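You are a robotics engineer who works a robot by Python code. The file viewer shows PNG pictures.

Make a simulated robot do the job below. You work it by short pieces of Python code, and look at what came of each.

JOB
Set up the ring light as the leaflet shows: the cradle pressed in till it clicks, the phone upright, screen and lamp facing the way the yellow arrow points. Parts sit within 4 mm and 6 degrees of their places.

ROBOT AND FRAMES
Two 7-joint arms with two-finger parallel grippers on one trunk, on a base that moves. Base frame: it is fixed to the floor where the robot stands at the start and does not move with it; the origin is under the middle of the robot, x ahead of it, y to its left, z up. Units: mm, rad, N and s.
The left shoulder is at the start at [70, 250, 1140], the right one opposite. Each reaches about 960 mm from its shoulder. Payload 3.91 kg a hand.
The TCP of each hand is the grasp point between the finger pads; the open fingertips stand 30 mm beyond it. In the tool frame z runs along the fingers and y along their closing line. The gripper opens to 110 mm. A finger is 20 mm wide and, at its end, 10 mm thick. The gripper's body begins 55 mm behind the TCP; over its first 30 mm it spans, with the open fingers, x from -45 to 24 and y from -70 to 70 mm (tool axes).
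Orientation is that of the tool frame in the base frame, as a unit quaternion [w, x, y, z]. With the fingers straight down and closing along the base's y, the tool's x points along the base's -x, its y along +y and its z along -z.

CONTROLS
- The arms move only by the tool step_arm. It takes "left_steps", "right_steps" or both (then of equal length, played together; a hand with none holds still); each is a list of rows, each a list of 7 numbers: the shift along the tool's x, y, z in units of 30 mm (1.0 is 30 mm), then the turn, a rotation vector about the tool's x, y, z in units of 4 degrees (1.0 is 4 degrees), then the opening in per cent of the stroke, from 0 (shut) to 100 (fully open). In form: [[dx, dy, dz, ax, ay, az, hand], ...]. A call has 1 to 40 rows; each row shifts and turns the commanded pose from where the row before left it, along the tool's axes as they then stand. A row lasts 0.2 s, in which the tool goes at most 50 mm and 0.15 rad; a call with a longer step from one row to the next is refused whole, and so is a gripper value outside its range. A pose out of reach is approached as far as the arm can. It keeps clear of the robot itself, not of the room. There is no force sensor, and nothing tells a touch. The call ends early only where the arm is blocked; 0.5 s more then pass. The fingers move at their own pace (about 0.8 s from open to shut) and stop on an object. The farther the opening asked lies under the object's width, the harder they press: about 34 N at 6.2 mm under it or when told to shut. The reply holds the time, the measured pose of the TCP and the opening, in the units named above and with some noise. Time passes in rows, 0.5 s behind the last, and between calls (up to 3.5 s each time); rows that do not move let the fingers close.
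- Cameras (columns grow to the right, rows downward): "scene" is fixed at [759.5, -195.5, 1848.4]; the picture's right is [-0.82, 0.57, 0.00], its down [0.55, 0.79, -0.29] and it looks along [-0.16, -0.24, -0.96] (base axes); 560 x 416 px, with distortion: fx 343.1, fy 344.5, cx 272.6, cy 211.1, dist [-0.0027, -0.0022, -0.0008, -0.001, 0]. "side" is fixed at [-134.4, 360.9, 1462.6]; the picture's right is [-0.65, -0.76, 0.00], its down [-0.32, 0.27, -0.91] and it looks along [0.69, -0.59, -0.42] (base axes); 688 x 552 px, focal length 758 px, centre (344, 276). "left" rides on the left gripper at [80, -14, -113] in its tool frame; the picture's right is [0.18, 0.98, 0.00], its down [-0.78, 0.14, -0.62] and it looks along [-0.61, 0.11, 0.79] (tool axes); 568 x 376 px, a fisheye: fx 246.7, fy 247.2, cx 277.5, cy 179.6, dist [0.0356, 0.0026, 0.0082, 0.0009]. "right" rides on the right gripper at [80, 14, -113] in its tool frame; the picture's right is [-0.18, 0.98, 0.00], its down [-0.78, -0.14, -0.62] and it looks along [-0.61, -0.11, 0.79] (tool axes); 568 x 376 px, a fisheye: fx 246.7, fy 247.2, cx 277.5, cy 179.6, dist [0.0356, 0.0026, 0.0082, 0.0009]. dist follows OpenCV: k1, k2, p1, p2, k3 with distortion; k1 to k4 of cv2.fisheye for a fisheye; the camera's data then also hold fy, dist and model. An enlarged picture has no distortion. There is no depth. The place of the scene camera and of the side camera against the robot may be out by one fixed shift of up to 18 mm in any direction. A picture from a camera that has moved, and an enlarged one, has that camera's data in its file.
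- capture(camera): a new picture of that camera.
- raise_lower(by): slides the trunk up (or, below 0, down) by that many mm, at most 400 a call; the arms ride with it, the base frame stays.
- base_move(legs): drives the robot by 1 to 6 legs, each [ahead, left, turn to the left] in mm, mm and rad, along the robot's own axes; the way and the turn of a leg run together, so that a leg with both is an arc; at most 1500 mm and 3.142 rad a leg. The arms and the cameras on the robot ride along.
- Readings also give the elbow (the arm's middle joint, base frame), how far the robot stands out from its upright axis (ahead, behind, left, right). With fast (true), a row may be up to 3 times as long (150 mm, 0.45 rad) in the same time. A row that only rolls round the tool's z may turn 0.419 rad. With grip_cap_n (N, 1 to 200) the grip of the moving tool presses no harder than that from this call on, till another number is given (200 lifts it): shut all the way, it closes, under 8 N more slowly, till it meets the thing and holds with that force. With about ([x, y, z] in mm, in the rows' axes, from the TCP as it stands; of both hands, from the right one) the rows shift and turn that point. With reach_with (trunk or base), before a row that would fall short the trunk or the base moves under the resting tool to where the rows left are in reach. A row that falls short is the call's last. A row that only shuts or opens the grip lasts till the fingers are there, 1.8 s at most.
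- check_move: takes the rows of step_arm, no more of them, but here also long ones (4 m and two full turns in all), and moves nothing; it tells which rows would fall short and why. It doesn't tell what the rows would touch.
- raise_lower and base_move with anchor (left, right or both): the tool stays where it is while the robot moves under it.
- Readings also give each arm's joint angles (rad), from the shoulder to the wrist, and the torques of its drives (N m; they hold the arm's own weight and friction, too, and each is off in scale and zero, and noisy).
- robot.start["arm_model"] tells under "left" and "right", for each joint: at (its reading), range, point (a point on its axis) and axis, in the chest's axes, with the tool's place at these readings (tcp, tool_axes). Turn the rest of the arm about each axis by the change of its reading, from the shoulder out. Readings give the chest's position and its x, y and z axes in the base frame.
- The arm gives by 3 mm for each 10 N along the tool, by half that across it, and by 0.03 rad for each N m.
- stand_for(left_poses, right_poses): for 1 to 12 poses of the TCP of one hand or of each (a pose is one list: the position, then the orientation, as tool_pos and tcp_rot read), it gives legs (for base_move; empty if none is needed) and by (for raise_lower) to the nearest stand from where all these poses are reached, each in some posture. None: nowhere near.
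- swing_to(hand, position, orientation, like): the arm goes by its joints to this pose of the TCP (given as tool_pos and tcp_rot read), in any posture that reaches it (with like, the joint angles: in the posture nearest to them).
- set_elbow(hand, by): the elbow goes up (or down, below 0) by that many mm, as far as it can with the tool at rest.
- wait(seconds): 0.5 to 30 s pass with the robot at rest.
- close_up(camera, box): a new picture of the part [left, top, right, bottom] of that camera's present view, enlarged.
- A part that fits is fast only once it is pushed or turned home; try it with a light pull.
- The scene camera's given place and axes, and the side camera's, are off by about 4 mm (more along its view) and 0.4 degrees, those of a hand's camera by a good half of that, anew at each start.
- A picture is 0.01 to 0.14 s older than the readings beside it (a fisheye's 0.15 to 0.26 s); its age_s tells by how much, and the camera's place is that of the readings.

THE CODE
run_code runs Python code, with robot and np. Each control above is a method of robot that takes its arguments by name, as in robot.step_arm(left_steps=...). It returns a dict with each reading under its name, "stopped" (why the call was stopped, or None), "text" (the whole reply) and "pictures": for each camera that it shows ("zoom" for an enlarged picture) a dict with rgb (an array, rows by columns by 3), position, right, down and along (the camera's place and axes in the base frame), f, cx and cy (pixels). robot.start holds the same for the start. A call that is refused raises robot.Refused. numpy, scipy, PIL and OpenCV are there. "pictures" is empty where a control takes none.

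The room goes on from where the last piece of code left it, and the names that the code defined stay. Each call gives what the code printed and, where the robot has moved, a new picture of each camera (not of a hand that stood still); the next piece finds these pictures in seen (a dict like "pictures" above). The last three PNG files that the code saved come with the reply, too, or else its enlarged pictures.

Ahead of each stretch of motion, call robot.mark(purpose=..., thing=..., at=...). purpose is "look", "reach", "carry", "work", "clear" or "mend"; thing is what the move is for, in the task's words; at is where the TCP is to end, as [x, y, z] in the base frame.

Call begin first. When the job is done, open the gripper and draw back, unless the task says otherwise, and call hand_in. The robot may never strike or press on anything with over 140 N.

Request:
begin()

```text
The code runs in /workdir/runs/start0.
time: 0.0
left_tool_pos: [531.1, -46.8, 1104.0]
left_tcp_rot: [-0.001, 0.0, 1.0, 0.001]
left_width: 110.1
left_joint angles: [1.756, 0.199, -1.391, 1.595, -1.382, 1.778, -1.709]
left_joint torques: [24.31, 1.88, 8.44, -2.14, 0.25, 0.05, 0.33]
left_elbow: [458.1, 311.0, 1217.7]
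right_tool_pos: [374.1, -452.2, 1149.9]
right_tcp_rot: [-0.001, 0.0, 1.0, 0.0]
right_width: 109.8
right_joint angles: [0.305, 2.019, 0.014, 2.117, 2.11, -1.621, 0.494]
right_joint torques: [6.53, 15.57, 6.52, -4.3, -0.01, 0.24, -0.38]
right_elbow: [38.9, -609.1, 1309.6]
trunk travel left (down, up): [-575.0, 365.0]
robot x, y, heading: [0.6, -2.2, 0.002]
stands out: [576.0, 290.0, 375.0, 698.0]
chest position: [4.0, -2.5, 1139.7]
chest axes: [[1.0, 0.0, -0.0031], [0.0, 1.0, 0.0017], [0.0031, -0.0017, 1.0]]
at 0 s; pictures: scene, right, left, side
```

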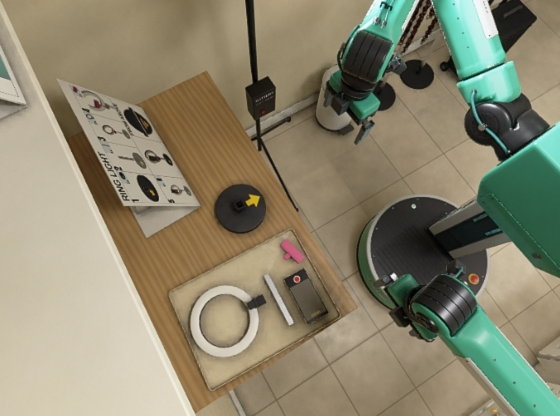

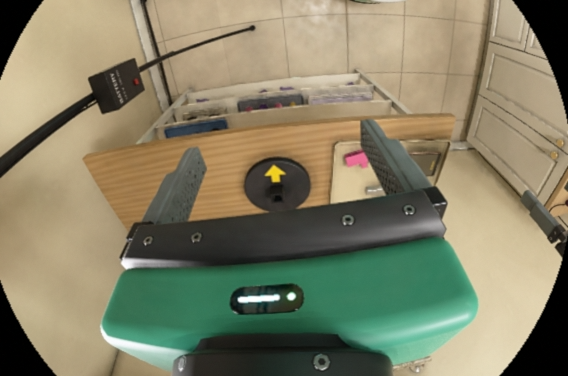

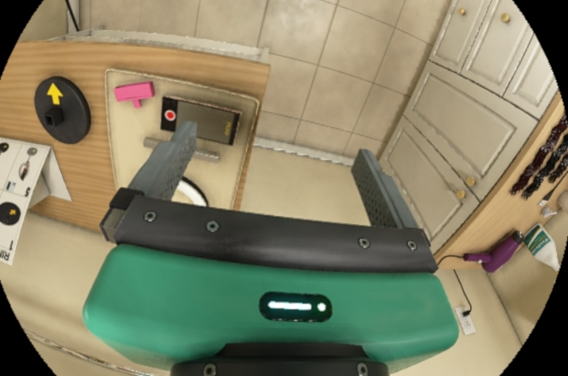

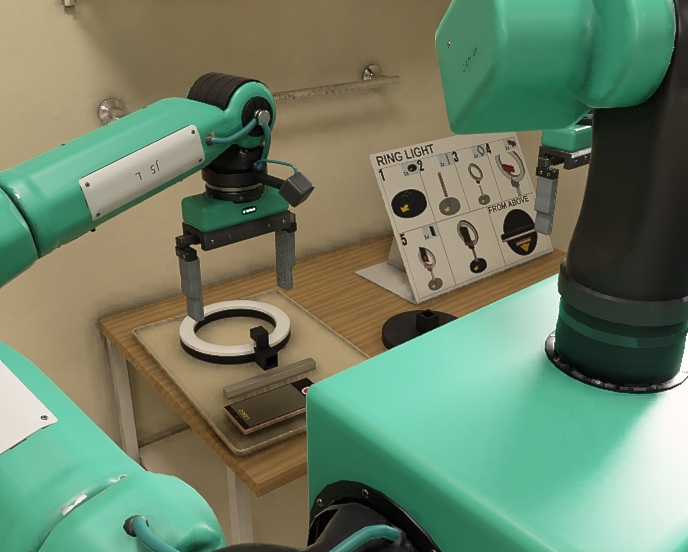

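```python
from PIL import Image
import cv2
def sv(p,name): Image.fromarray(p['rgb'].astype(np.uint8)).save(name)
def cu(cam,box,name=None):
    r=robot.close_up(camera=cam,box=box); p=r['pictures']['zoom']
    if name: sv(p,name)
    return p
print(robot.start.keys())
print({k:(v if k!='rgb' else v.shape) for k,v in robot.start['pictures']['scene'].items()})
Z={}
Z['leaf']=cu('side',[365,125,565,305],'leaf.png')
Z['leaf2']=cu('scene',[50,70,210,240],'leaf2.png')
Z['tray']=cu('scene',[160,220,350,400],'tray.png')
print({k:(v if k!='rgb' else v.shape) for k,v in Z['leaf'].items()})
```

```text
dict_keys(['stopped', 'text', 'time', 'left_tool_pos', 'left_tcp_rot', 'left_width', 'left_joint angles', 'left_joint torques', 'left_elbow', 'right_tool_pos', 'right_tcp_rot', 'right_width', 'right_joint angles', 'right_joint torques', 'right_elbow', 'trunk travel left (down, up)', 'robot x, y, heading', 'stands out', 'chest position', 'chest axes', 'pictures', 'arm_model'])
{'position': array([ 759.5, -195.5, 1848.4]), 'right': array([-0.8195,  0.5731,  0.    ]), 'down': array([ 0.549 ,  0.785 , -0.2869]), 'along': array([-0.1645, -0.2351, -0.9579]), 'f': 343.1, 'cx': 272.6, 'cy': 211.1, 'fy': 344.5, 'dist': array([-0.0027, -0.0022, -0.0008, -0.001 ,  0.    ]), 'model': 'radial', 'age_s': 0.093, 'rgb': (416, 560, 3)}
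{'position': array([-134.4,  360.9, 1462.6]), 'right': array([-0.6498, -0.7601,  0.    ]), 'down': array([-0.3212,  0.2746, -0.9063]), 'along': array([ 0.6889, -0.5889, -0.4226]), 'f': 2325.5, 'cx': -27.1, 'cy': 463.1, 'age_s': 0.065, 'rgb': (552, 688, 3)}
at 0 s; pictures: leaf.png, leaf2.png, tray.png
```

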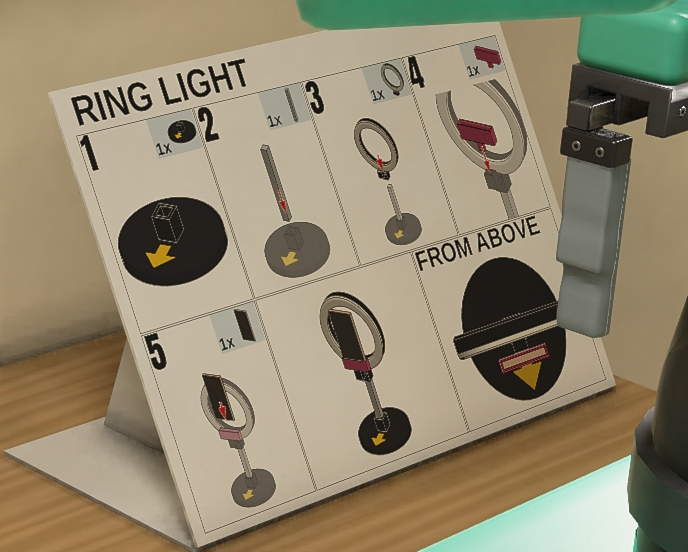

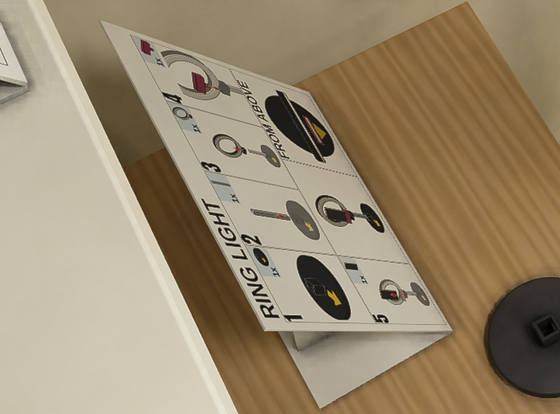

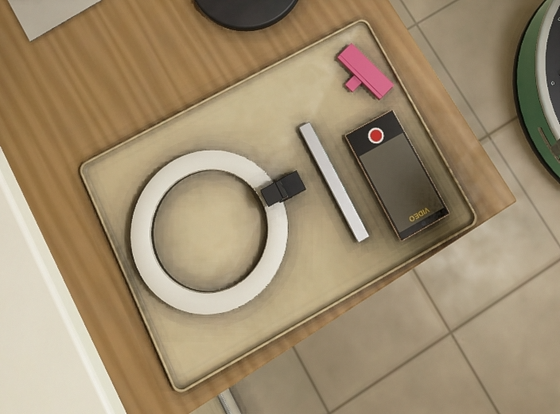

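```python
Z['l1']=cu('side',[455,130,545,205],'l1.png')
Z['l2']=cu('side',[395,200,500,295],'l2.png')
Z['l3']=cu('side',[470,190,555,265],'l3.png')
```

```text
at 0 s; pictures: l1.png, l2.png, l3.png
```

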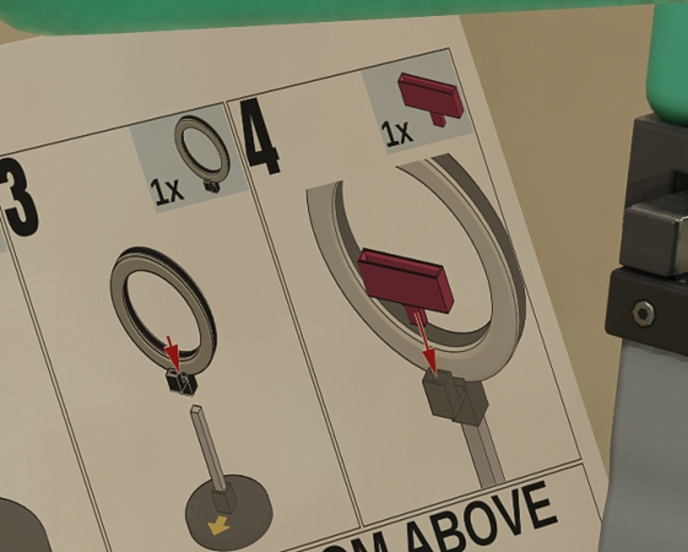

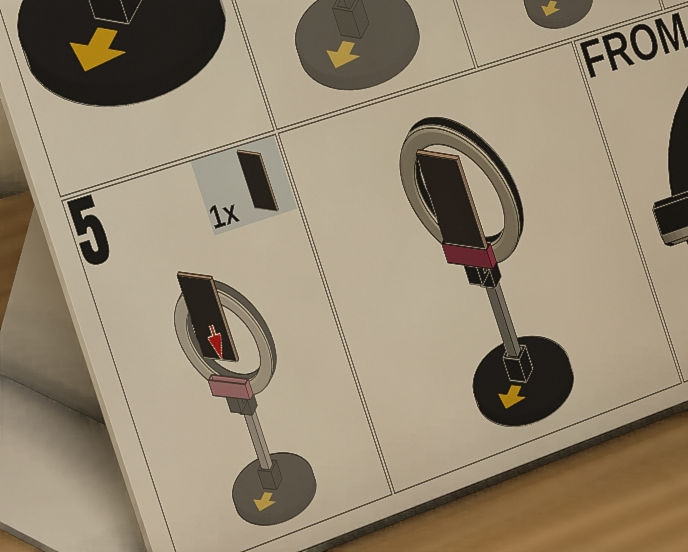

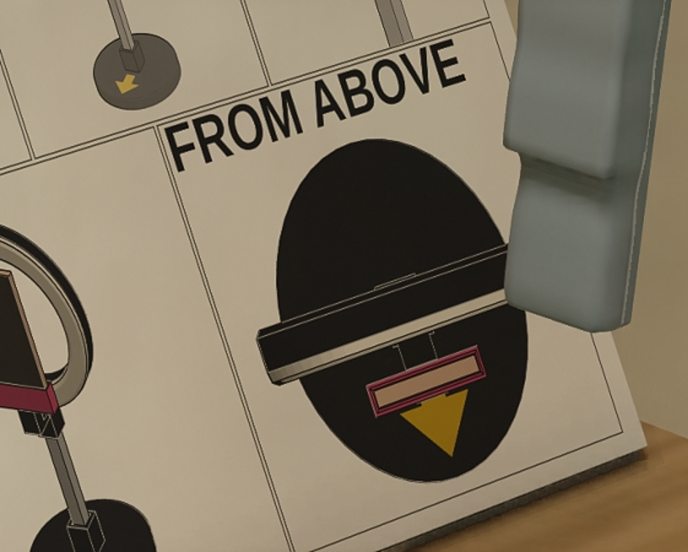

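```python
Z['s1']=cu('side',[165,275,335,411],'s1.png')
Z['s2']=cu('side',[205,315,335,440],'s2.png')
Z['s3']=cu('side',[370,280,470,360],'s3.png')
```

```text
at 0 s; pictures: s1.png, s2.png, s3.png
```

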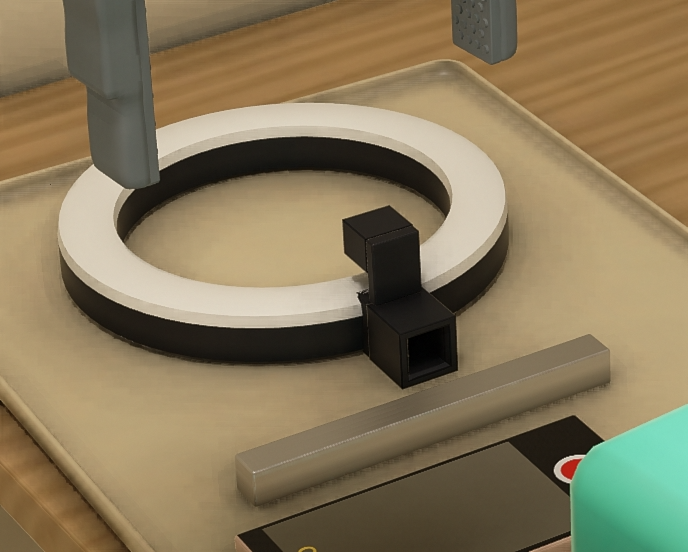

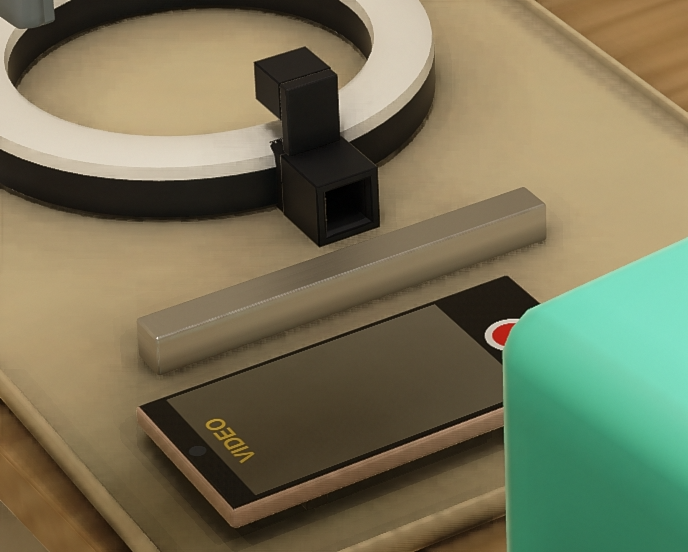

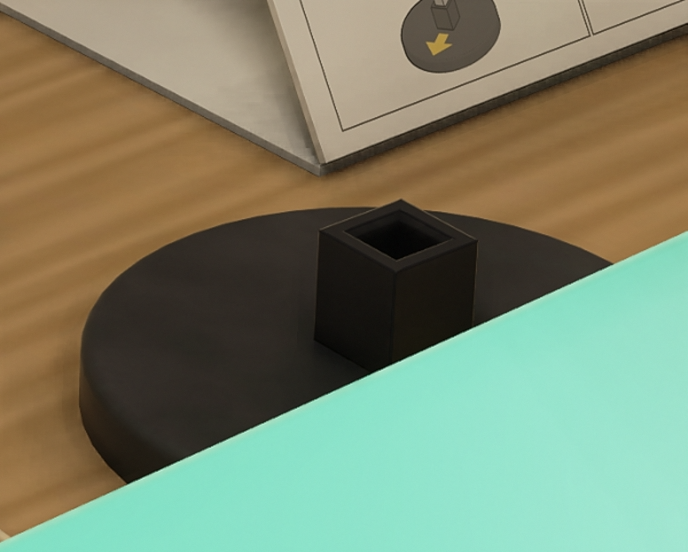

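```python
Z['c1']=cu('scene',[200,175,290,242],'c1.png')
Z['c2']=cu('scene',[255,230,345,330],'c2.png')
Z['c3']=cu('scene',[180,275,295,360],'c3.png')
```

```text
at 0 s; pictures: c1.png, c2.png, c3.png
```

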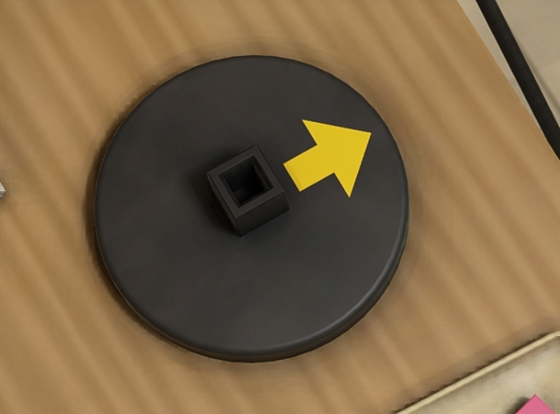

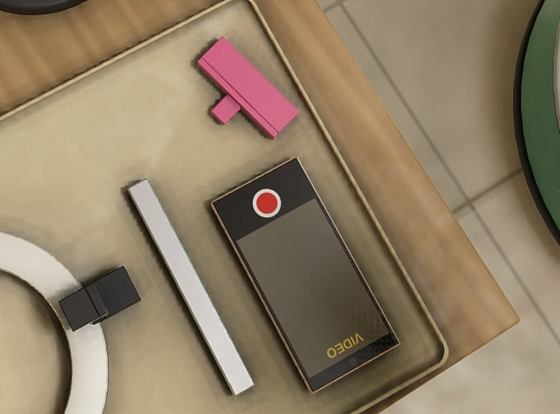

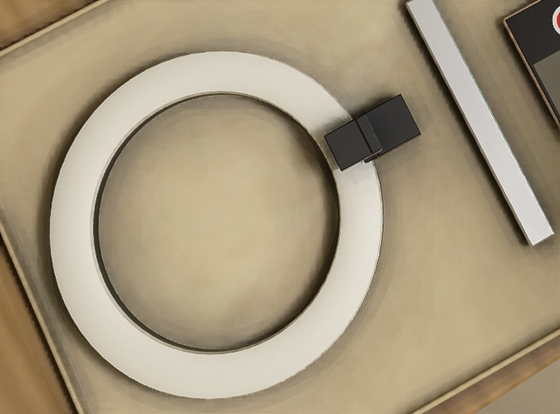

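```python
Z['r1']=cu('right',[230,145,325,215],'r1.png')
Z['lf1']=cu('left',[100,65,255,185],'lf1.png')
Z['lf2']=cu('left',[20,65,115,150],'lf2.png')
for k in ['r1','lf1','lf2']:
    print({k:(v if k!='rgb' else v.shape) for k,v in Z[k].items()})
print(robot.start['arm_model'])
print({k:(v if k!='rgb' else v.shape) for k,v in robot.start['pictures']['left'].items()})
print({k:(v if k!='rgb' else v.shape) for k,v in robot.start['pictures']['side'].items()})
```

```text
{'position': array([ 294.8, -438.2, 1261. ]), 'right': array([0.1777, 0.9841, 0.0028]), 'down': array([ 0.7757, -0.1418,  0.6149]), 'along': array([ 0.6056, -0.1071, -0.7886]), 'f': 1448.3, 'cx': 283.8, 'cy': 281.7, 'age_s': 0.183, 'rgb': (568, 568, 3)}
{'position': array([ 451.3,  -61.5, 1217.4]), 'right': array([-0.1763,  0.9844,  0.0027]), 'down': array([0.7756, 0.1373, 0.6161]), 'along': array([ 0.6061,  0.1108, -0.7876]), 'f': 683.5, 'cx': 630.3, 'cy': 478.1, 'age_s': 0.174, 'rgb': (568, 568, 3)}
{'position': array([ 451.3,  -61.5, 1217.4]), 'right': array([-0.1763,  0.9844,  0.0027]), 'down': array([0.7756, 0.1373, 0.6161]), 'along': array([ 0.6061,  0.1108, -0.7876]), 'f': 603.8, 'cx': 1027.4, 'cy': 553.9, 'age_s': 0.174, 'rgb': (568, 568, 3)}
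{'left': {'at': [1.7551, 0.19897, -1.39155, 1.59593, -1.38265, 1.77762, -1.7085], 'range': [[-1.15192, 2.96706], [-0.40143, 2.56563], [-2.56563, 2.56563], [0.03491, 2.51327], [-2.86234, 2.86234], [-2.00713, 2.00713], [-3.00197, 3.00197]], 'point': [[66.5, 176.4, 0.2], [66.5, 252.0, 0.1], [182.1, 275.7, 22.0], [454.9, 311.8, 77.3], [490.1, 200.6, 105.7], [523.6, -43.2, 158.1], [523.9, -43.3, 103.1]], 'axis': [[0.0, -1.0, 0.0017], [-0.1863, 0.0017, 0.9825], [-0.9631, -0.1979, -0.1823], [0.2179, -0.1764, -0.9599], [-0.1335, 0.9689, -0.2083], [0.9905, 0.1375, 0.0048], [-0.0052, 0.0023, 1.0]], 'slides': [False, False, False, False, False, False, False], 'tcp': [524.6, -43.6, -31.9], 'tool_axes': [[-1.0, -0.0002, -0.0052], [-0.0002, 1.0, -0.0023], [0.0052, -0.0023, -1.0]]}, 'right': {'at': [0.30456, 2.01865, 0.01361, 2.11639, 2.11063, -1.62141, 0.49323], 'range': [[-1.15192, 2.96706], [-0.40143, 2.56563], [-2.56563, 2.56563], [0.03491, 2.51327], [-2.86234, 2.86234], [-2.00713, 2.00713], [-3.00197, 3.00197]], 'point': [[66.5, -172.4, 0.8], [66.5, -248.0, 1.0], [50.8, -356.1, 50.7], [33.0, -608.2, 173.0], [144.8, -567.5, 189.7], [366.1, -448.5, 203.2], [366.3, -448.7, 148.2]], 'axis': [[0.0, -1.0, 0.0017], [-0.953, -0.0005, -0.3028], [-0.1311, -0.9007, 0.4143], [-0.2859, 0.4345, 0.8541], [0.8795, 0.4729, 0.0539], [0.4734, -0.8809, 0.0047], [0.0052, -0.0026, -1.0]], 'slides': [False, False, False, False, False, False, False], 'tcp': [367.0, -449.0, 13.2], 'tool_axes': [[-1.0, 0.0002, -0.0052], [0.0002, 1.0, -0.0026], [0.0052, -0.0026, -1.0]]}}
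{'position': array([ 451.3,  -61.5, 1217.4]), 'right': array([-0.1763,  0.9844,  0.0027]), 'down': array([0.7756, 0.1373, 0.6161]), 'along': array([ 0.6061,  0.1108, -0.7876]), 'f': 246.7, 'cx': 277.5, 'cy': 179.6, 'fy': 247.2, 'dist': array([0.0356, 0.0026, 0.0082, 0.0009]), 'model': 'fisheye', 'age_s': 0.174, 'rgb': (376, 568, 3)}
{'position': array([-134.4,  360.9, 1462.6]), 'right': array([-0.6498, -0.7601,  0.    ]), 'down': array([-0.3212,  0.2746, -0.9063]), 'along': array([ 0.6889, -0.5889, -0.4226]), 'f': 758.3, 'cx': 344.0, 'cy': 276.0, 'age_s': 0.065, 'rgb': (552, 688, 3)}
at 0 s; pictures: r1.png, lf1.png, lf2.png
```

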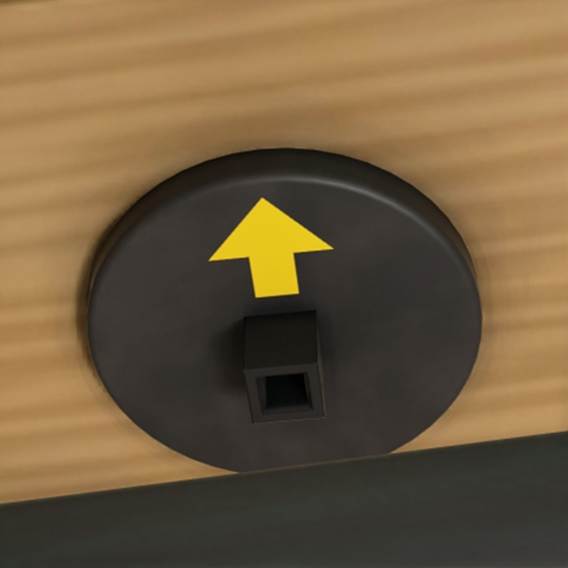

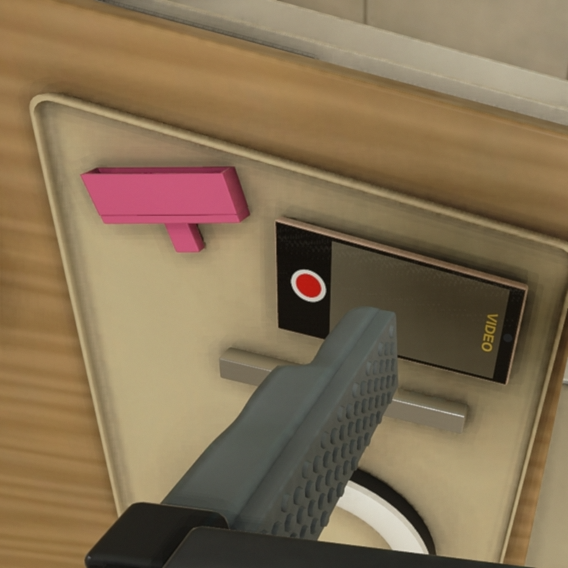

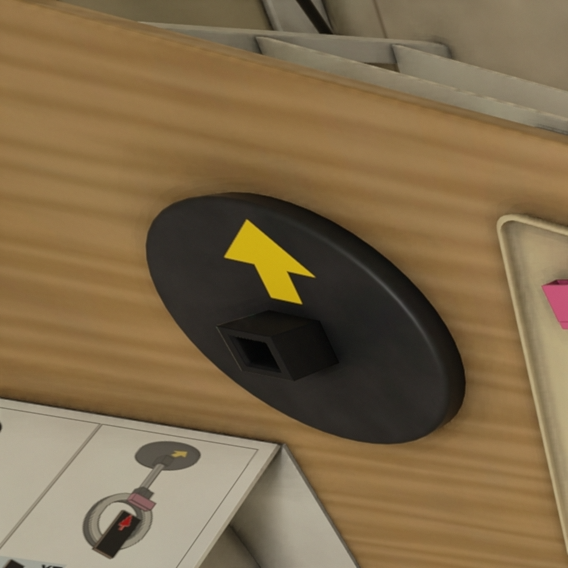

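```python
np.set_printoptions(precision=2,suppress=True,linewidth=160)
from scipy.spatial.transform import Rotation as Rot
from scipy.optimize import least_squares
def ray(p,u,v):
    x=(u-p['cx'])/p['f']; y=(v-p['cy'])/p.get('fy',p['f'])
    m=p.get('model')
    if m=='fisheye':
        q=cv2.fisheye.undistortPoints(np.array([[[x,y]]],float),np.eye(3),np.array(p['dist'],float))[0,0]; x,y=q
    elif m=='radial':
        q=cv2.undistortPoints(np.array([[[x,y]]],float),np.eye(3),np.array(p['dist'],float))[0,0]; x,y=q
    d=x*np.array(p['right'])+y*np.array(p['down'])+np.array(p['along'])
    return np.array(p['position'],float),d/np.linalg.norm(d)
def proj(p,X):
    X=np.atleast_2d(X)-p['position']
    c=np.stack([X@p['right'],X@p['down'],X@p['along']],1)
    m=p.get('model')
    if m=='fisheye':
        r=np.hypot(c[:,0],c[:,1]); th=np.arctan2(r,c[:,2]); k=p['dist']
        td=th*(1+k[0]*th**2+k[1]*th**4+k[2]*th**6+k[3]*th**8)
        xy=c[:,:2]/np.maximum(r,1e-9)[:,None]*td[:,None]
    else: xy=c[:,:2]/c[:,2:3]
    return np.stack([xy[:,0]*p['f']+p['cx'],xy[:,1]*p.get('fy',p['f'])+p['cy']],1)
def tri(obs):
    A=np.zeros((3,3));b=np.zeros(3);rs=[]
    for p,u,v in obs:
        o,d=ray(p,u,v);M=np.eye(3)-np.outer(d,d);A+=M;b+=M@o;rs.append((o,M))
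    X=np.linalg.solve(A,b)
    return X,np.array([np.linalg.norm(M@(X-o)) for o,M in rs])
def onz(p,u,v,z):
    o,d=ray(p,u,v);return o+d*(z-o[2])/d[2]
def T(name,*obs):
    X,r=tri([(Z[k] if isinstance(k,str) else k,u,v) for k,u,v in obs]);print(name,X,r);return X
T('tip hands',('r1',262,198),('lf2',247,219))
T('tip all',('r1',262,198),('lf2',247,219),('c1',371,132))
T('barbA',('r1',208,261),('lf2',224,258))
T('barbB',('r1',334,248),('lf2',315,277))
T('barbA',('r1',208,261),('lf2',224,258),('c1',303,120))
T('barbB',('r1',334,248),('lf2',315,277),('c1',350,197))
T('sock -x-y hands',('r1',245,370),('lf2',217,327))
T('sock +x+y hands',('r1',326,416),('lf2',293,380))
T('sock -x-y fixed',('c1',256,146),('s3',477,239))
T('sock +x+y fixed',('c1',234,217),('s3',320,230))
T('sock +x-y fixed',('c1',207,173),('s3',401,199))
T('sock -x+y fixed',('c1',283,190),('s3',395,271))
T('red',('c2',266,203),('lf1',308,285))
T('phone corner',('c2',309,392),('s2',137,407))
T('phone corner',('c2',309,392),('lf1',507,383))
T('phone corner',('s2',137,407),('lf1',507,383))
T('phone corner2',('c2',399,372),('s2',233,511))
T('phone corner2',('lf1',528,287),('s2',233,511))
T('phone corner3',('c2',211,201),('s2',507,276))
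T('phone corner3',('lf1',279,329),('s2',507,276))
```

```text
tip hands [ 594.53 -499.21  817.28] [0.63 0.63]
tip all [ 592.18 -502.92  819.69] [4.08 5.09 8.52]
barbA [ 620.12 -525.23  817.27] [0.23 0.23]
barbB [ 622.38 -476.6   817.57] [0.3 0.3]
barbA [ 617.35 -528.41  820.09] [3.77 5.09 8.35]
barbB [ 620.13 -480.35  819.83] [3.95 4.94 8.32]
sock -x-y hands [ 649.95 -516.06  849.15] [0.15 0.15]
sock +x+y hands [ 678.5  -489.63  849.48] [0.28 0.28]
sock -x-y fixed [ 645.43 -528.15  843.46] [2.92 2.92]
sock +x+y fixed [ 675.14 -502.98  842.94] [3.74 3.74]
sock +x-y fixed [ 673.34 -530.07  843.28] [3.25 3.25]
sock -x+y fixed [ 647.39 -501.01  843.06] [3.4 3.4]
red [ 646.41 -231.28  812.42] [5.47 5.47]
phone corner [ 695.51 -113.6   809.67] [1.07 1.07]
phone corner [ 696.65 -108.01  809.68] [6.71 6.71]
phone corner [ 688.88 -103.68  819.23] [4.64 4.64]
phone corner2 [630.98 -96.94 810.51] [9.02 9.02]
phone corner2 [620.51 -95.92 818.67] [4.6 4.6]
phone corner3 [ 676.22 -257.91  811.22] [2.27 2.27]
phone corner3 [ 681.44 -253.06  809.87] [4.76 4.76]
at 0 s; pictures: none, as the robot has not moved
```

```python
Z['a1']=cu('scene',[245,225,338,294],'a1.png')
Z['a2']=cu('scene',[240,268,333,337],'a2.png')
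Z['a3']=cu('right',[325,130,420,210],'a3.png')
```

```text
at 0 s; pictures: a1.png, a2.png, a3.png
```

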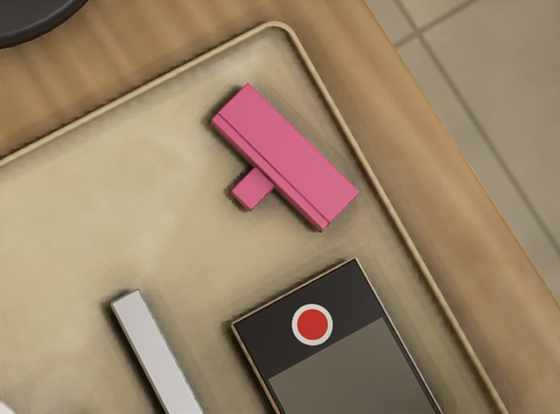

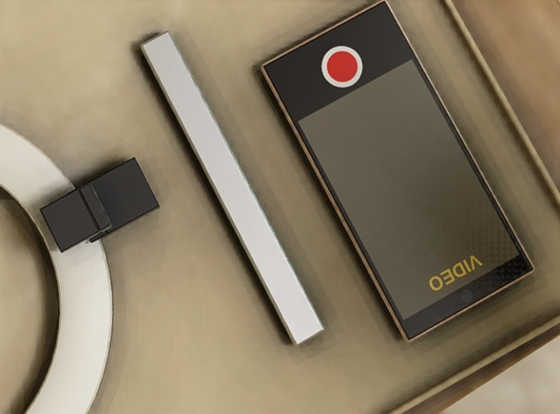

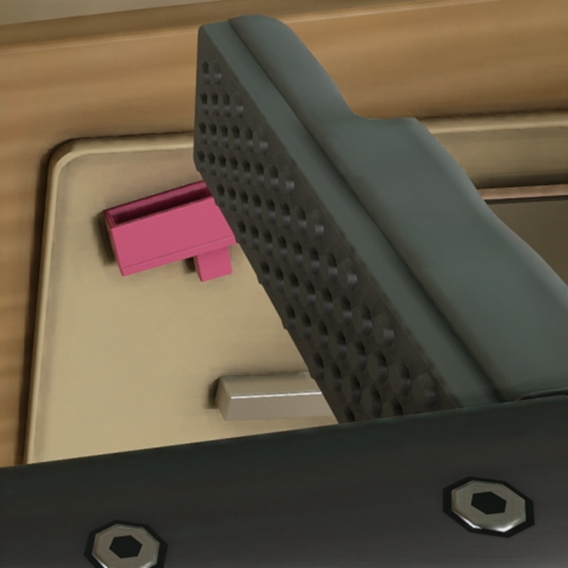

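```python
Z['b1']=cu('left',[108,70,188,150],'b1.png')
Z['b2']=cu('left',[160,85,245,170],'b2.png')
Z['b3']=cu('side',[212,318,327,410],'b3.png')
```

```text
at 0 s; pictures: b1.png, b2.png, b3.png
```

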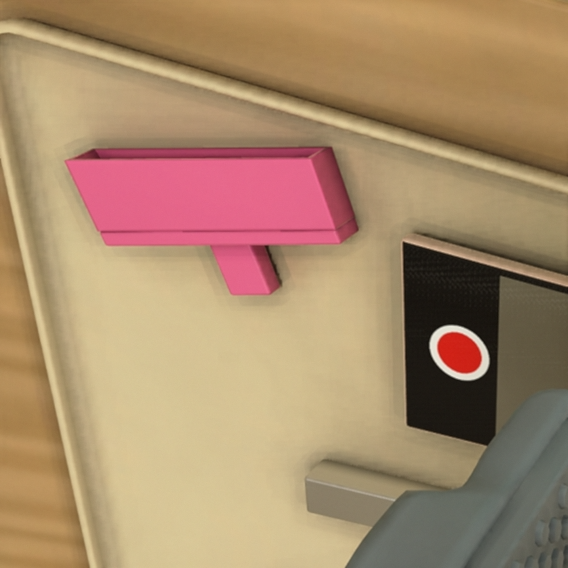

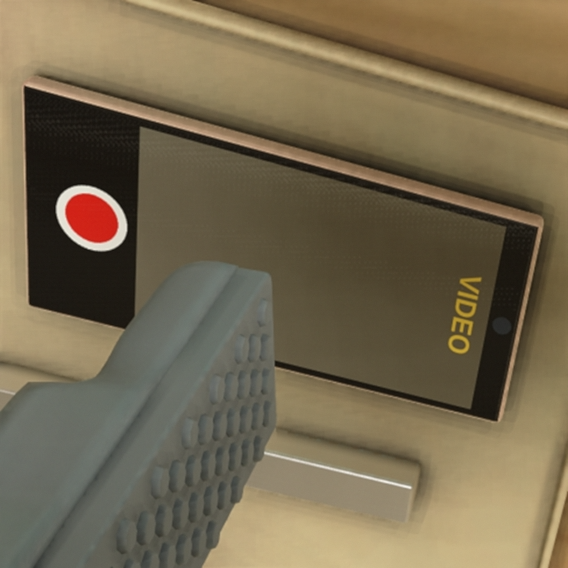

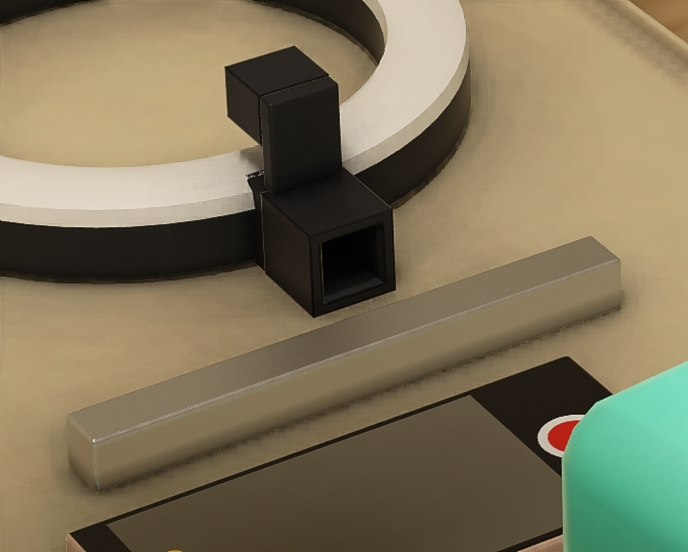

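```python
camof={'leaf':'side','l1':'side','l2':'side','l3':'side','s1':'side','s2':'side','s3':'side','b3':'side','leaf2':'scene','tray':'scene','c1':'scene','c2':'scene','c3':'scene','a1':'scene','a2':'scene','r1':'right','a3':'right','lf1':'left','lf2':'left','b1':'left','b2':'left'}
OBS={
'tip':[('r1',262,198),('lf2',247,219),('c1',371,132)],
'barbA':[('r1',208,261),('lf2',224,258),('c1',303,120)],
'barbB':[('r1',334,248),('lf2',315,277),('c1',350,197)],
'tailA':[('r1',255,298),('lf2',272,298),('c1',283,165)],
'tailB':[('r1',299,293),('lf2',302,304),('c1',300,192)],
'S--':[('r1',245,370),('lf2',217,327),('c1',256,146),('s3',477,239)],
'S++':[('r1',326,416),('lf2',293,380),('c1',234,217),('s3',320,230)],
'S+-':[('r1',252,422),('lf2',243,370),('c1',207,173),('s3',401,199)],
'S-+':[('r1',319,363),('c1',283,190),('s3',395,271)],
'C1':[('a1',248,83),('b1',66,160),('a3',110,226)],
'C2':[('a1',358,192),('b1',312,158)],
'C3':[('a1',321,231),('b1',340,243)],
'C4':[('a1',211,121),('b1',107,245),('a3',124,276)],
'Cp-':[('a1',231,192),('b1',231,294),('a3',201,280)],
'Cp+':[('a1',249,210),('b1',270,294),('a3',232,273)],
'Cb-':[('b1',93,149),('a3',103,211)],
'P1':[('a1',356,258),('b1',403,240),('b2',24,85)],
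'P2':[('a1',231,325),('a2',260,66),('b1',406,427),('b2',29,305),('b3',568,356)],
'P3':[('a2',408,341),('b2',498,421),('b3',66,535),('s2',137,407)],
'P4':[('a2',535,268),('b2',540,226),('s2',233,511)],
'red':[('a1',312,324),('a2',342,66),('b1',459,352),('b2',91,218)],
'g+-':[('a2',299,121),('b3',470,395),('a1',269,379)],
'g--':[('a2',412,60),('b2',140,126),('b1',499,276)],
'g++':[('a2',405,318),('b2',472,409),('b3',108,520)],
'g-+':[('a2',519,256),('b2',505,227),('s2',252,495)],
'L--':[('a2',167,31),('b1',306,479),('b3',620,260),('a3',230,397)],
'L+-':[('a2',141,45),('b1',307,512),('b3',591,236),('a3',225,420)],
'L-+':[('a2',324,329),('b2',412,488),('b3',94,441)],
'L++':[('a2',297,344),('b2',407,522),('b3',68,414)],
'Bm-':[('a2',134,157),('b3',393,207)],
'Bm+':[('a2',159,206),('b3',310,235)],
'Bs-':[('a2',40,208),('b3',295,46)],
'Bs+':[('a2',62,252),('b3',225,67)],
}
CAMS=['scene','side','left','right']
def corr(p,c):
    # c: shift (3, camera axes) , rot (3, camera axes, rad)
    R=np.array([p['right'],p['down'],p['along']],float).T
    U,_,Vt=np.linalg.svd(R);R=U@Vt
    R2=R@Rot.from_rotvec(c[3:6]).as_matrix()
    q=dict(p);q['position']=np.array(p['position'])+R@c[:3];q['right'],q['down'],q['along']=R2.T
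    return q
def camR(p): return np.array([p['right'],p['down'],p['along']],float).T
def unpack(x):
    sh=x[:3];C={}
    for i,n in enumerate(CAMS):
        c=x[3+6*i:9+6*i].copy();c[3:]*=1e-3
        if n in('scene','side'): c[:3]+=camR(robot.start['pictures'][n]).T@sh
        C[n]=c
    return C
def BA(OBS):
    names=list(OBS)
    X0=np.array([tri([(Z[k],u,v) for k,u,v in OBS[n]])[0] for n in names])
    def res(x):
        C=unpack(x);P={k:corr(Z[k],C[camof[k]]) for k in set(o[0] for n in names for o in OBS[n])}
        X=x[27:].reshape(-1,3);r=[]
        for n,Xi in zip(names,X):
            for k,u,v in OBS[n]: r.extend((proj(P[k],Xi)[0]-(u,v))/1.0)
        r.extend(x[:3]/10)
        for i,n in enumerate(CAMS):
            c=x[3+6*i:9+6*i];s=1 if i<2 else 0.55
            r.extend(c[:3]/(s*np.array([2.2,2.2,3.5])));r.extend(c[3:]/(s*4.5))
        return np.array(r)
    s=least_squares(res,np.r_[np.zeros(27),X0.ravel()],loss='soft_l1',f_scale=2)
    return s,unpack(s.x),dict(zip(names,s.x[27:].reshape(-1,3)))
s,CAL,PT=BA(OBS)
print(s.x[:3],s.x[3:27].reshape(4,6),np.sqrt(np.mean(s.fun**2)),np.abs(s.fun).max())
for n in PT: print(n,PT[n])
def K(k): return corr(Z[k],CAL[camof[k]])
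```

```text
[1.28 8.13 0.9 ] [[  0.31   0.85   2.64  -3.93  -1.61 -11.28]
 [  0.17  -1.22  -0.92   2.94  -1.17   1.32]
 [  0.08   0.23   1.21  -0.06  -2.34   0.49]
 [ -0.35  -0.19  -1.08   0.38  -0.09   0.57]] 0.5665217446059798 2.5076502700725607
tip [ 594.46 -499.73  817.19]
barbA [ 619.68 -525.39  817.35]
barbB [ 622.31 -477.03  817.38]
tailA [ 641.12 -511.12  816.79]
tailB [ 641.64 -493.87  817.18]
S-- [ 649.91 -516.73  848.75]
S++ [ 679.19 -490.56  848.72]
S+- [ 677.85 -518.79  848.29]
S-+ [ 651.63 -488.92  848.61]
C1 [ 603.17 -341.09  816.62]
C2 [ 589.29 -264.26  816.21]
C3 [ 615.43 -259.56  816.83]
C4 [ 629.37 -335.57  817.41]
Cp- [ 641.18 -301.09  813.33]
Cp+ [ 639.03 -288.03  813.57]
Cb- [ 603.56 -341.1   802.99]
P1 [ 609.84 -237.97  819.39]
P2 [ 679.41 -246.67  817.87]
P3 [ 694.99 -101.97  818.42]
P4 [625.85 -94.2  818.83]
red [ 646.4  -224.13  819.14]
g+- [ 679.07 -214.43  819.55]
g-- [ 616.09 -207.44  819.71]
g++ [ 690.08 -110.92  821.3 ]
g-+ [ 628.36 -103.73  818.91]
L-- [ 707.89 -286.79  818.37]
L+- [ 722.34 -288.44  818.77]
L-+ [ 724.77 -128.88  819.4 ]
L++ [ 739.12 -130.3   819.68]
Bm- [ 754.92 -245.25  829.98]
Bm+ [ 757.75 -219.61  829.82]
Bs- [ 804.08 -248.74  858.53]
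Bs+ [ 806.3  -226.75  858.81]
at 0 s; pictures: none, as the robot has not moved
```

```python
S0={k:corr(robot.start['pictures'][k],CAL[k]) for k in CAMS}
print('table corners',[onz(S0['scene'],u,v,800) for u,v in [(207,71),(356,307),(196,413),(67,136)]])
print('tray corners',[onz(K('tray'),u,v,808) for u,v in [(365,19),(479,221),(176,393),(78,166)]])
print('leaflet',[onz(S0['scene'],u,v,800) for u,v in [(200,206),(146,237)]])
print('leaflet top',tri([(K('leaf2'),264,331),(K('leaf'),50,92)]),tri([(K('leaf2'),101,20),(K('leaf'),497,22)]))
print('leaflet bot',tri([(K('leaf2'),453,330),(K('leaf'),196,548)]))
print('battery',tri([(S0['scene'],261,98),(S0['right'],117,85)]))
print('stand low',tri([(S0['scene'],298,210),(S0['right'],254,28)]))
# ring outer/inner on top
pts=[(50,225),(217,51),(383,225),(220,398),(100,101),(335,345),(100,348),(330,98)]
for z in (825,829):
    P=np.array([onz(K('c3'),u,v,z) for u,v in pts])
    s_=least_squares(lambda c:np.hypot(*(P[:,:2]-c[:2]).T)-c[2],[880,-240,100]);print(z,s_.x,s_.fun)
# block geometry from side zoom
b=K('b3')
def onplane(p,u,v,P0,n):
    o,d=ray(p,u,v);return o+d*((np.array(P0)-o)@n)/(d@n)
eb=PT['Bm+']-PT['Bm-'];eb[2]=0;eb/=np.linalg.norm(eb);ea=np.array([eb[1],-eb[0],0]);print(eb,ea,np.degrees(np.arctan2(ea[1],ea[0])))
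M0=(PT['Bm+']+PT['Bm-'])/2
def loc(X): return np.array([(X-M0)@ea,(X-M0)@eb,X[2]])
for n,(u,v) in dict(tl=(310,235),tr=(393,207),br=(395,290),bl=(313,317),itl=(322,242),itr=(383,222),ibr=(385,283),ibl=(324,303)).items(): print(n,loc(onplane(b,u,v,M0,ea)))
for n,(u,v) in dict(tl=(260,194),bl=(265,269)).items(): print('side',n,loc(onplane(b,u,v,PT['Bm+'],eb)))
for n,(u,v) in dict(armbl=(272,193),armbr=(342,170)).items(): print(n,loc(onz(b,u,v,830)))
for n,(u,v) in dict(a=(225,67),b=(295,46),c=(329,74),d=(259,96),e=(269,98),f=(338,81)).items(): print(n,loc(onz(b,u,v,858.6)))
for n,(u,v) in dict(a=(228,117),b=(260,145)).items(): print('smallsock side',n,loc(onplane(b,u,v,PT['Bs+'],eb)))
ep=PT['L-+']-PT['L--'];print('pole',np.linalg.norm(ep),np.degrees(np.arctan2(ep[1],ep[0])))
ep=PT['L++']-PT['L+-'];print('pole',np.linalg.norm(ep),np.degrees(np.arctan2(ep[1],ep[0])))
ex=np.array([ep[1],-ep[0],0]);ex/=np.linalg.norm(ex)
print('pole bottom',onplane(b,97,491,PT['L-+'],ex),onplane(b,622,303,PT['L--'],ex))
e=PT['P4']-PT['P1'];ex=np.array([e[1],-e[0],0]);ex/=np.linalg.norm(ex)
print('phone bottom edge',onplane(K('s2'),235,528,PT['P4'],ex))
Z['d1']=cu('side',[215,385,310,445],'d1.png')
Z['d2']=cu('scene',[215,0,330,215],'d2.png')
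```

```text
table corners [array([  484.29, -1008.36,   800.  ]), array([547.29, -60.73, 800.  ]), array([1077.43,  -87.98,  800.  ]), array([ 1012.06, -1052.6 ,   800.  ])]
tray corners [array([ 567.34, -359.07,  808.  ]), array([599.59, -64.7 , 808.  ]), array([1016.47, -112.66,  808.  ]), array([ 983.22, -408.28,  808.  ])]
leaflet [array([ 766.79, -585.79,  800.  ]), array([ 957.11, -593.82,  800.  ])]
leaflet top (array([ 915.84, -588.52, 1063.87]), array([0.88, 0.88])) (array([  904.65, -1029.88,  1039.82]), array([3.22, 3.22]))
leaflet bot (array([ 764.85, -582.06,  804.59]), array([1.23, 1.23]))
battery (array([ 349.77, -864.33,  699.85]), array([0.44, 0.44]))
stand low (array([ 341.32, -551.3 ,   50.79]), array([1.13, 1.13]))
825 [ 883.27 -246.34   96.62] [ 0.29 -0.18  0.55 -0.03  1.82  1.53 -1.98 -2.  ]
829 [ 882.79 -246.1    96.24] [ 0.29 -0.18  0.55 -0.03  1.82  1.52 -1.97 -1.99]
[0.11 0.99 0.  ] [ 0.99 -0.11  0.  ] -6.297681651640779
tl [  0.    12.82 829.8 ]
tr [  0.   -12.98 829.96]
br [  0.   -12.45 803.64]
bl [ -0.    13.24 803.97]
itl [  0.     9.3  826.41]
itr [ -0.    -9.68 826.31]
ibr [ -0.    -9.44 806.94]
ibl [ -0.     9.66 807.18]
side tl [ 28.52  12.9  828.82]
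side bl [ 28.14  12.9  804.95]
armbl [ 25.32  10.82 830.  ]
armbr [ 25.46 -11.23 830.  ]
a [ 49.39  10.95 858.6 ]
b [ 49.15 -10.86 858.6 ]
c [ 29.63 -10.87 858.6 ]
d [ 29.53  10.96 858.6 ]
e [ 27.     9.23 858.6 ]
f [ 24.74 -10.98 858.6 ]
smallsock side a [ 49.07  11.12 842.97]
smallsock side b [ 30.33  11.12 842.9 ]
pole 158.81215147256188 83.89571690855156
pole 159.03069705732895 83.9438779272851
pole bottom [ 724.79 -128.77  804.19] [ 707.83 -287.36  804.43]
phone bottom edge [625.82 -94.47 811.88]
at 0 s; pictures: d1.png, d2.png
```

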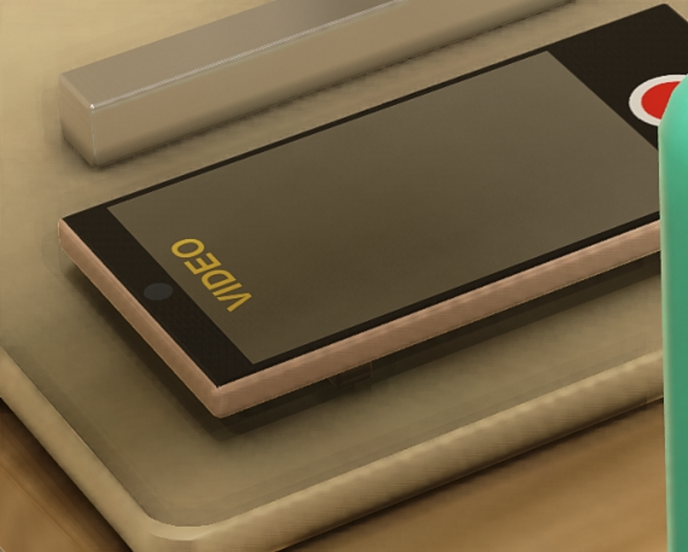

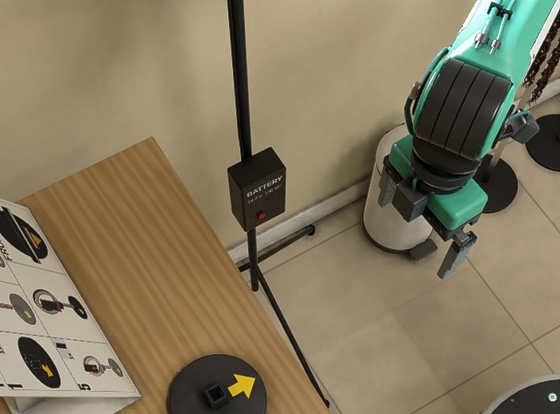

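```python
from scipy.spatial.transform import Slerp
from scipy.interpolate import CubicSpline, PchipInterpolator
def q2R(q): return Rot.from_quat([q[1],q[2],q[3],q[0]]).as_matrix()
def R2q(R):
    x,y,z,w=Rot.from_matrix(R).as_quat();return [w,x,y,z]
def Rxz(x,z):
    z=np.array(z,float);z/=np.linalg.norm(z);x=np.array(x,float);x-=z*(x@z);x/=np.linalg.norm(x);return np.array([x,np.cross(z,x),z]).T
def dirz(a): a=np.radians(a);return np.array([np.cos(a),np.sin(a),0.])
UP=np.array([0,0,1.])
LAST=robot.start
def meas(r=None,h='right'):
    r=r or LAST;return np.array(r[h+'_tool_pos'],float),q2R(r[h+'_tcp_rot'])
CMD={'p':meas()[0],'R':meas()[1],'g':100.}
def rows_from(poses,grips,start=None):
    p,R=start or (CMD['p'],CMD['R']);rows=[]
    for (p2,R2),g in zip(poses,grips):
        rows.append([*map(float,R.T@(p2-p)/30),*map(float,np.degrees(Rot.from_matrix(R.T@R2).as_rotvec())/4),float(g)]);p,R=p2,R2
    return rows
def path(wps,v=40,w=0.125,ramp=2.5,start=None,g=None,gspan=(0,1),minrows=2):
    # smooth path through waypoints [(p,R)], eased at both ends
    p0,R0=start or (CMD['p'],CMD['R'])
    P=np.array([p0]+[np.array(x[0],float) for x in wps]);Rs=[R0]+[x[1] for x in wps]
    rr=Rot.from_matrix(np.array(Rs))
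    seg=[max(np.linalg.norm(P[i+1]-P[i])/v,(rr[i].inv()*rr[i+1]).magnitude()/w,1e-3) for i in range(len(P)-1)]
    t=np.r_[0,np.cumsum(seg)]
    fp=PchipInterpolator(t,P) if len(P)>2 else (lambda s:P[0]+np.outer(np.atleast_1d(s)/t[-1],P[1]-P[0]))
    fr=Slerp(t,rr)
    ss=np.linspace(0,t[-1],600);pp=fp(ss);qq=fr(ss)
    c=np.r_[0,np.cumsum(np.maximum(np.linalg.norm(np.diff(pp,axis=0),axis=1)/v,(qq[:-1].inv()*qq[1:]).magnitude()/w)+1e-9)]
    n=max(minrows,int(np.ceil(c[-1]+ramp)))
    tt=(np.arange(n*20)+.5)/20;rp=min(ramp,n/2)
    vel=np.minimum(1,np.minimum(tt,n-tt)/max(rp,1e-6));d=np.cumsum(vel)[19::20];d=d/d[-1]*c[-1]
    s=np.clip(np.interp(d,c,ss),0,t[-1])
    poses=list(zip(fp(s),fr(s).as_matrix()))
    g0=CMD['g'];g1=g0 if g is None else g
    f=np.clip(((np.arange(n)+1)/n-gspan[0])/(gspan[1]-gspan[0]),0,1)
    return poses,list(g0+(g1-g0)*f)
def report(r):
    p,R=meas(r)
    print('t',r['time'],'stopped',r['stopped'],'pos',p,'err',p-CMD['p'],'roterr deg',np.degrees(Rot.from_matrix(R@CMD['R'].T).as_rotvec()),'w',r['right_width'])
    print('  q',r['right_joint angles'],'elbow',r['right_elbow'],'tau',r['right_joint torques'],'chest',r['chest position'])
def play(poses,grips,**kw):
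    global LAST
    for i in range(0,len(poses),40):
        rows=rows_from(poses[i:i+40],grips[i:i+40])
        LAST=robot.step_arm(right_steps=rows,**kw)
        CMD['p'],CMD['R']=poses[i:i+40][-1];CMD['g']=grips[i:i+40][-1]
        if LAST['stopped']: print(LAST['text']);break
    report(LAST);return LAST
def go(wps,kw={},**k): return play(*path(wps,**k),**kw)
def grip(g,**kw): return play([(CMD['p'],CMD['R'])],[g],**kw)
def mark(purpose,thing,at): robot.mark(purpose=purpose,thing=thing,at=[float(round(a,1)) for a in at])
def chk(poses):
    r=robot.check_move(right_steps=rows_from(poses,[50]*len(poses)));print(r['text']);return r
TRAY=803.6
YB=-3.4; SOCK=np.array([664.6,-503.7,848.7])
ep=dirz(83.9)                       # toward the pole's future lower end
poleC=np.array([723.5,-208.6,811.2])
s2=np.sqrt(.5)
Rp=Rxz(s2*UP+s2*ep,-s2*UP+s2*ep)
gp=poleC+ep*(-80+55)
Pp=gp-ep*14; Pp[2]=TRAY+2+s2*40
eb_=dirz(YB)
Rp2=Rxz(-s2*UP-s2*eb_,-s2*UP+s2*eb_)
def carry(Pa,Ra,Xa,Rb,Xb): return Xb-Rb@(Ra.T@(Xa-Pa))
Pp2=carry(Pp,Rp,poleC+80*ep,Rp2,SOCK)
print(Pp,Pp2)
hov=Pp+UP*60
poses,gr=path([(hov,Rp)],g=30/110*100)
print(len(poses))
r=chk(poses+[(Pp,Rp),(Pp+UP*120,Rp),(Pp2+UP*40,Rp2),(Pp2-UP*40,Rp2)])
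print(r.keys())
```

```text
[ 719.36 -247.38  833.88] [ 641.96 -502.35  967.7 ]
17
right hand would fall short: row 14, 15, 16, 17, 18, 19, 20 (row 14: joint 1, 5 at its end (1 is at the shoulder); short by 12.0 mm and 0.035 rad; another posture of the arm reaches the last pose; with reach_with the robot looks for a place from which the rows are in reach)
dict_keys(['stopped', 'text', 'right hand would fall short', 'pictures'])
at 0 s; pictures: scene, side
```

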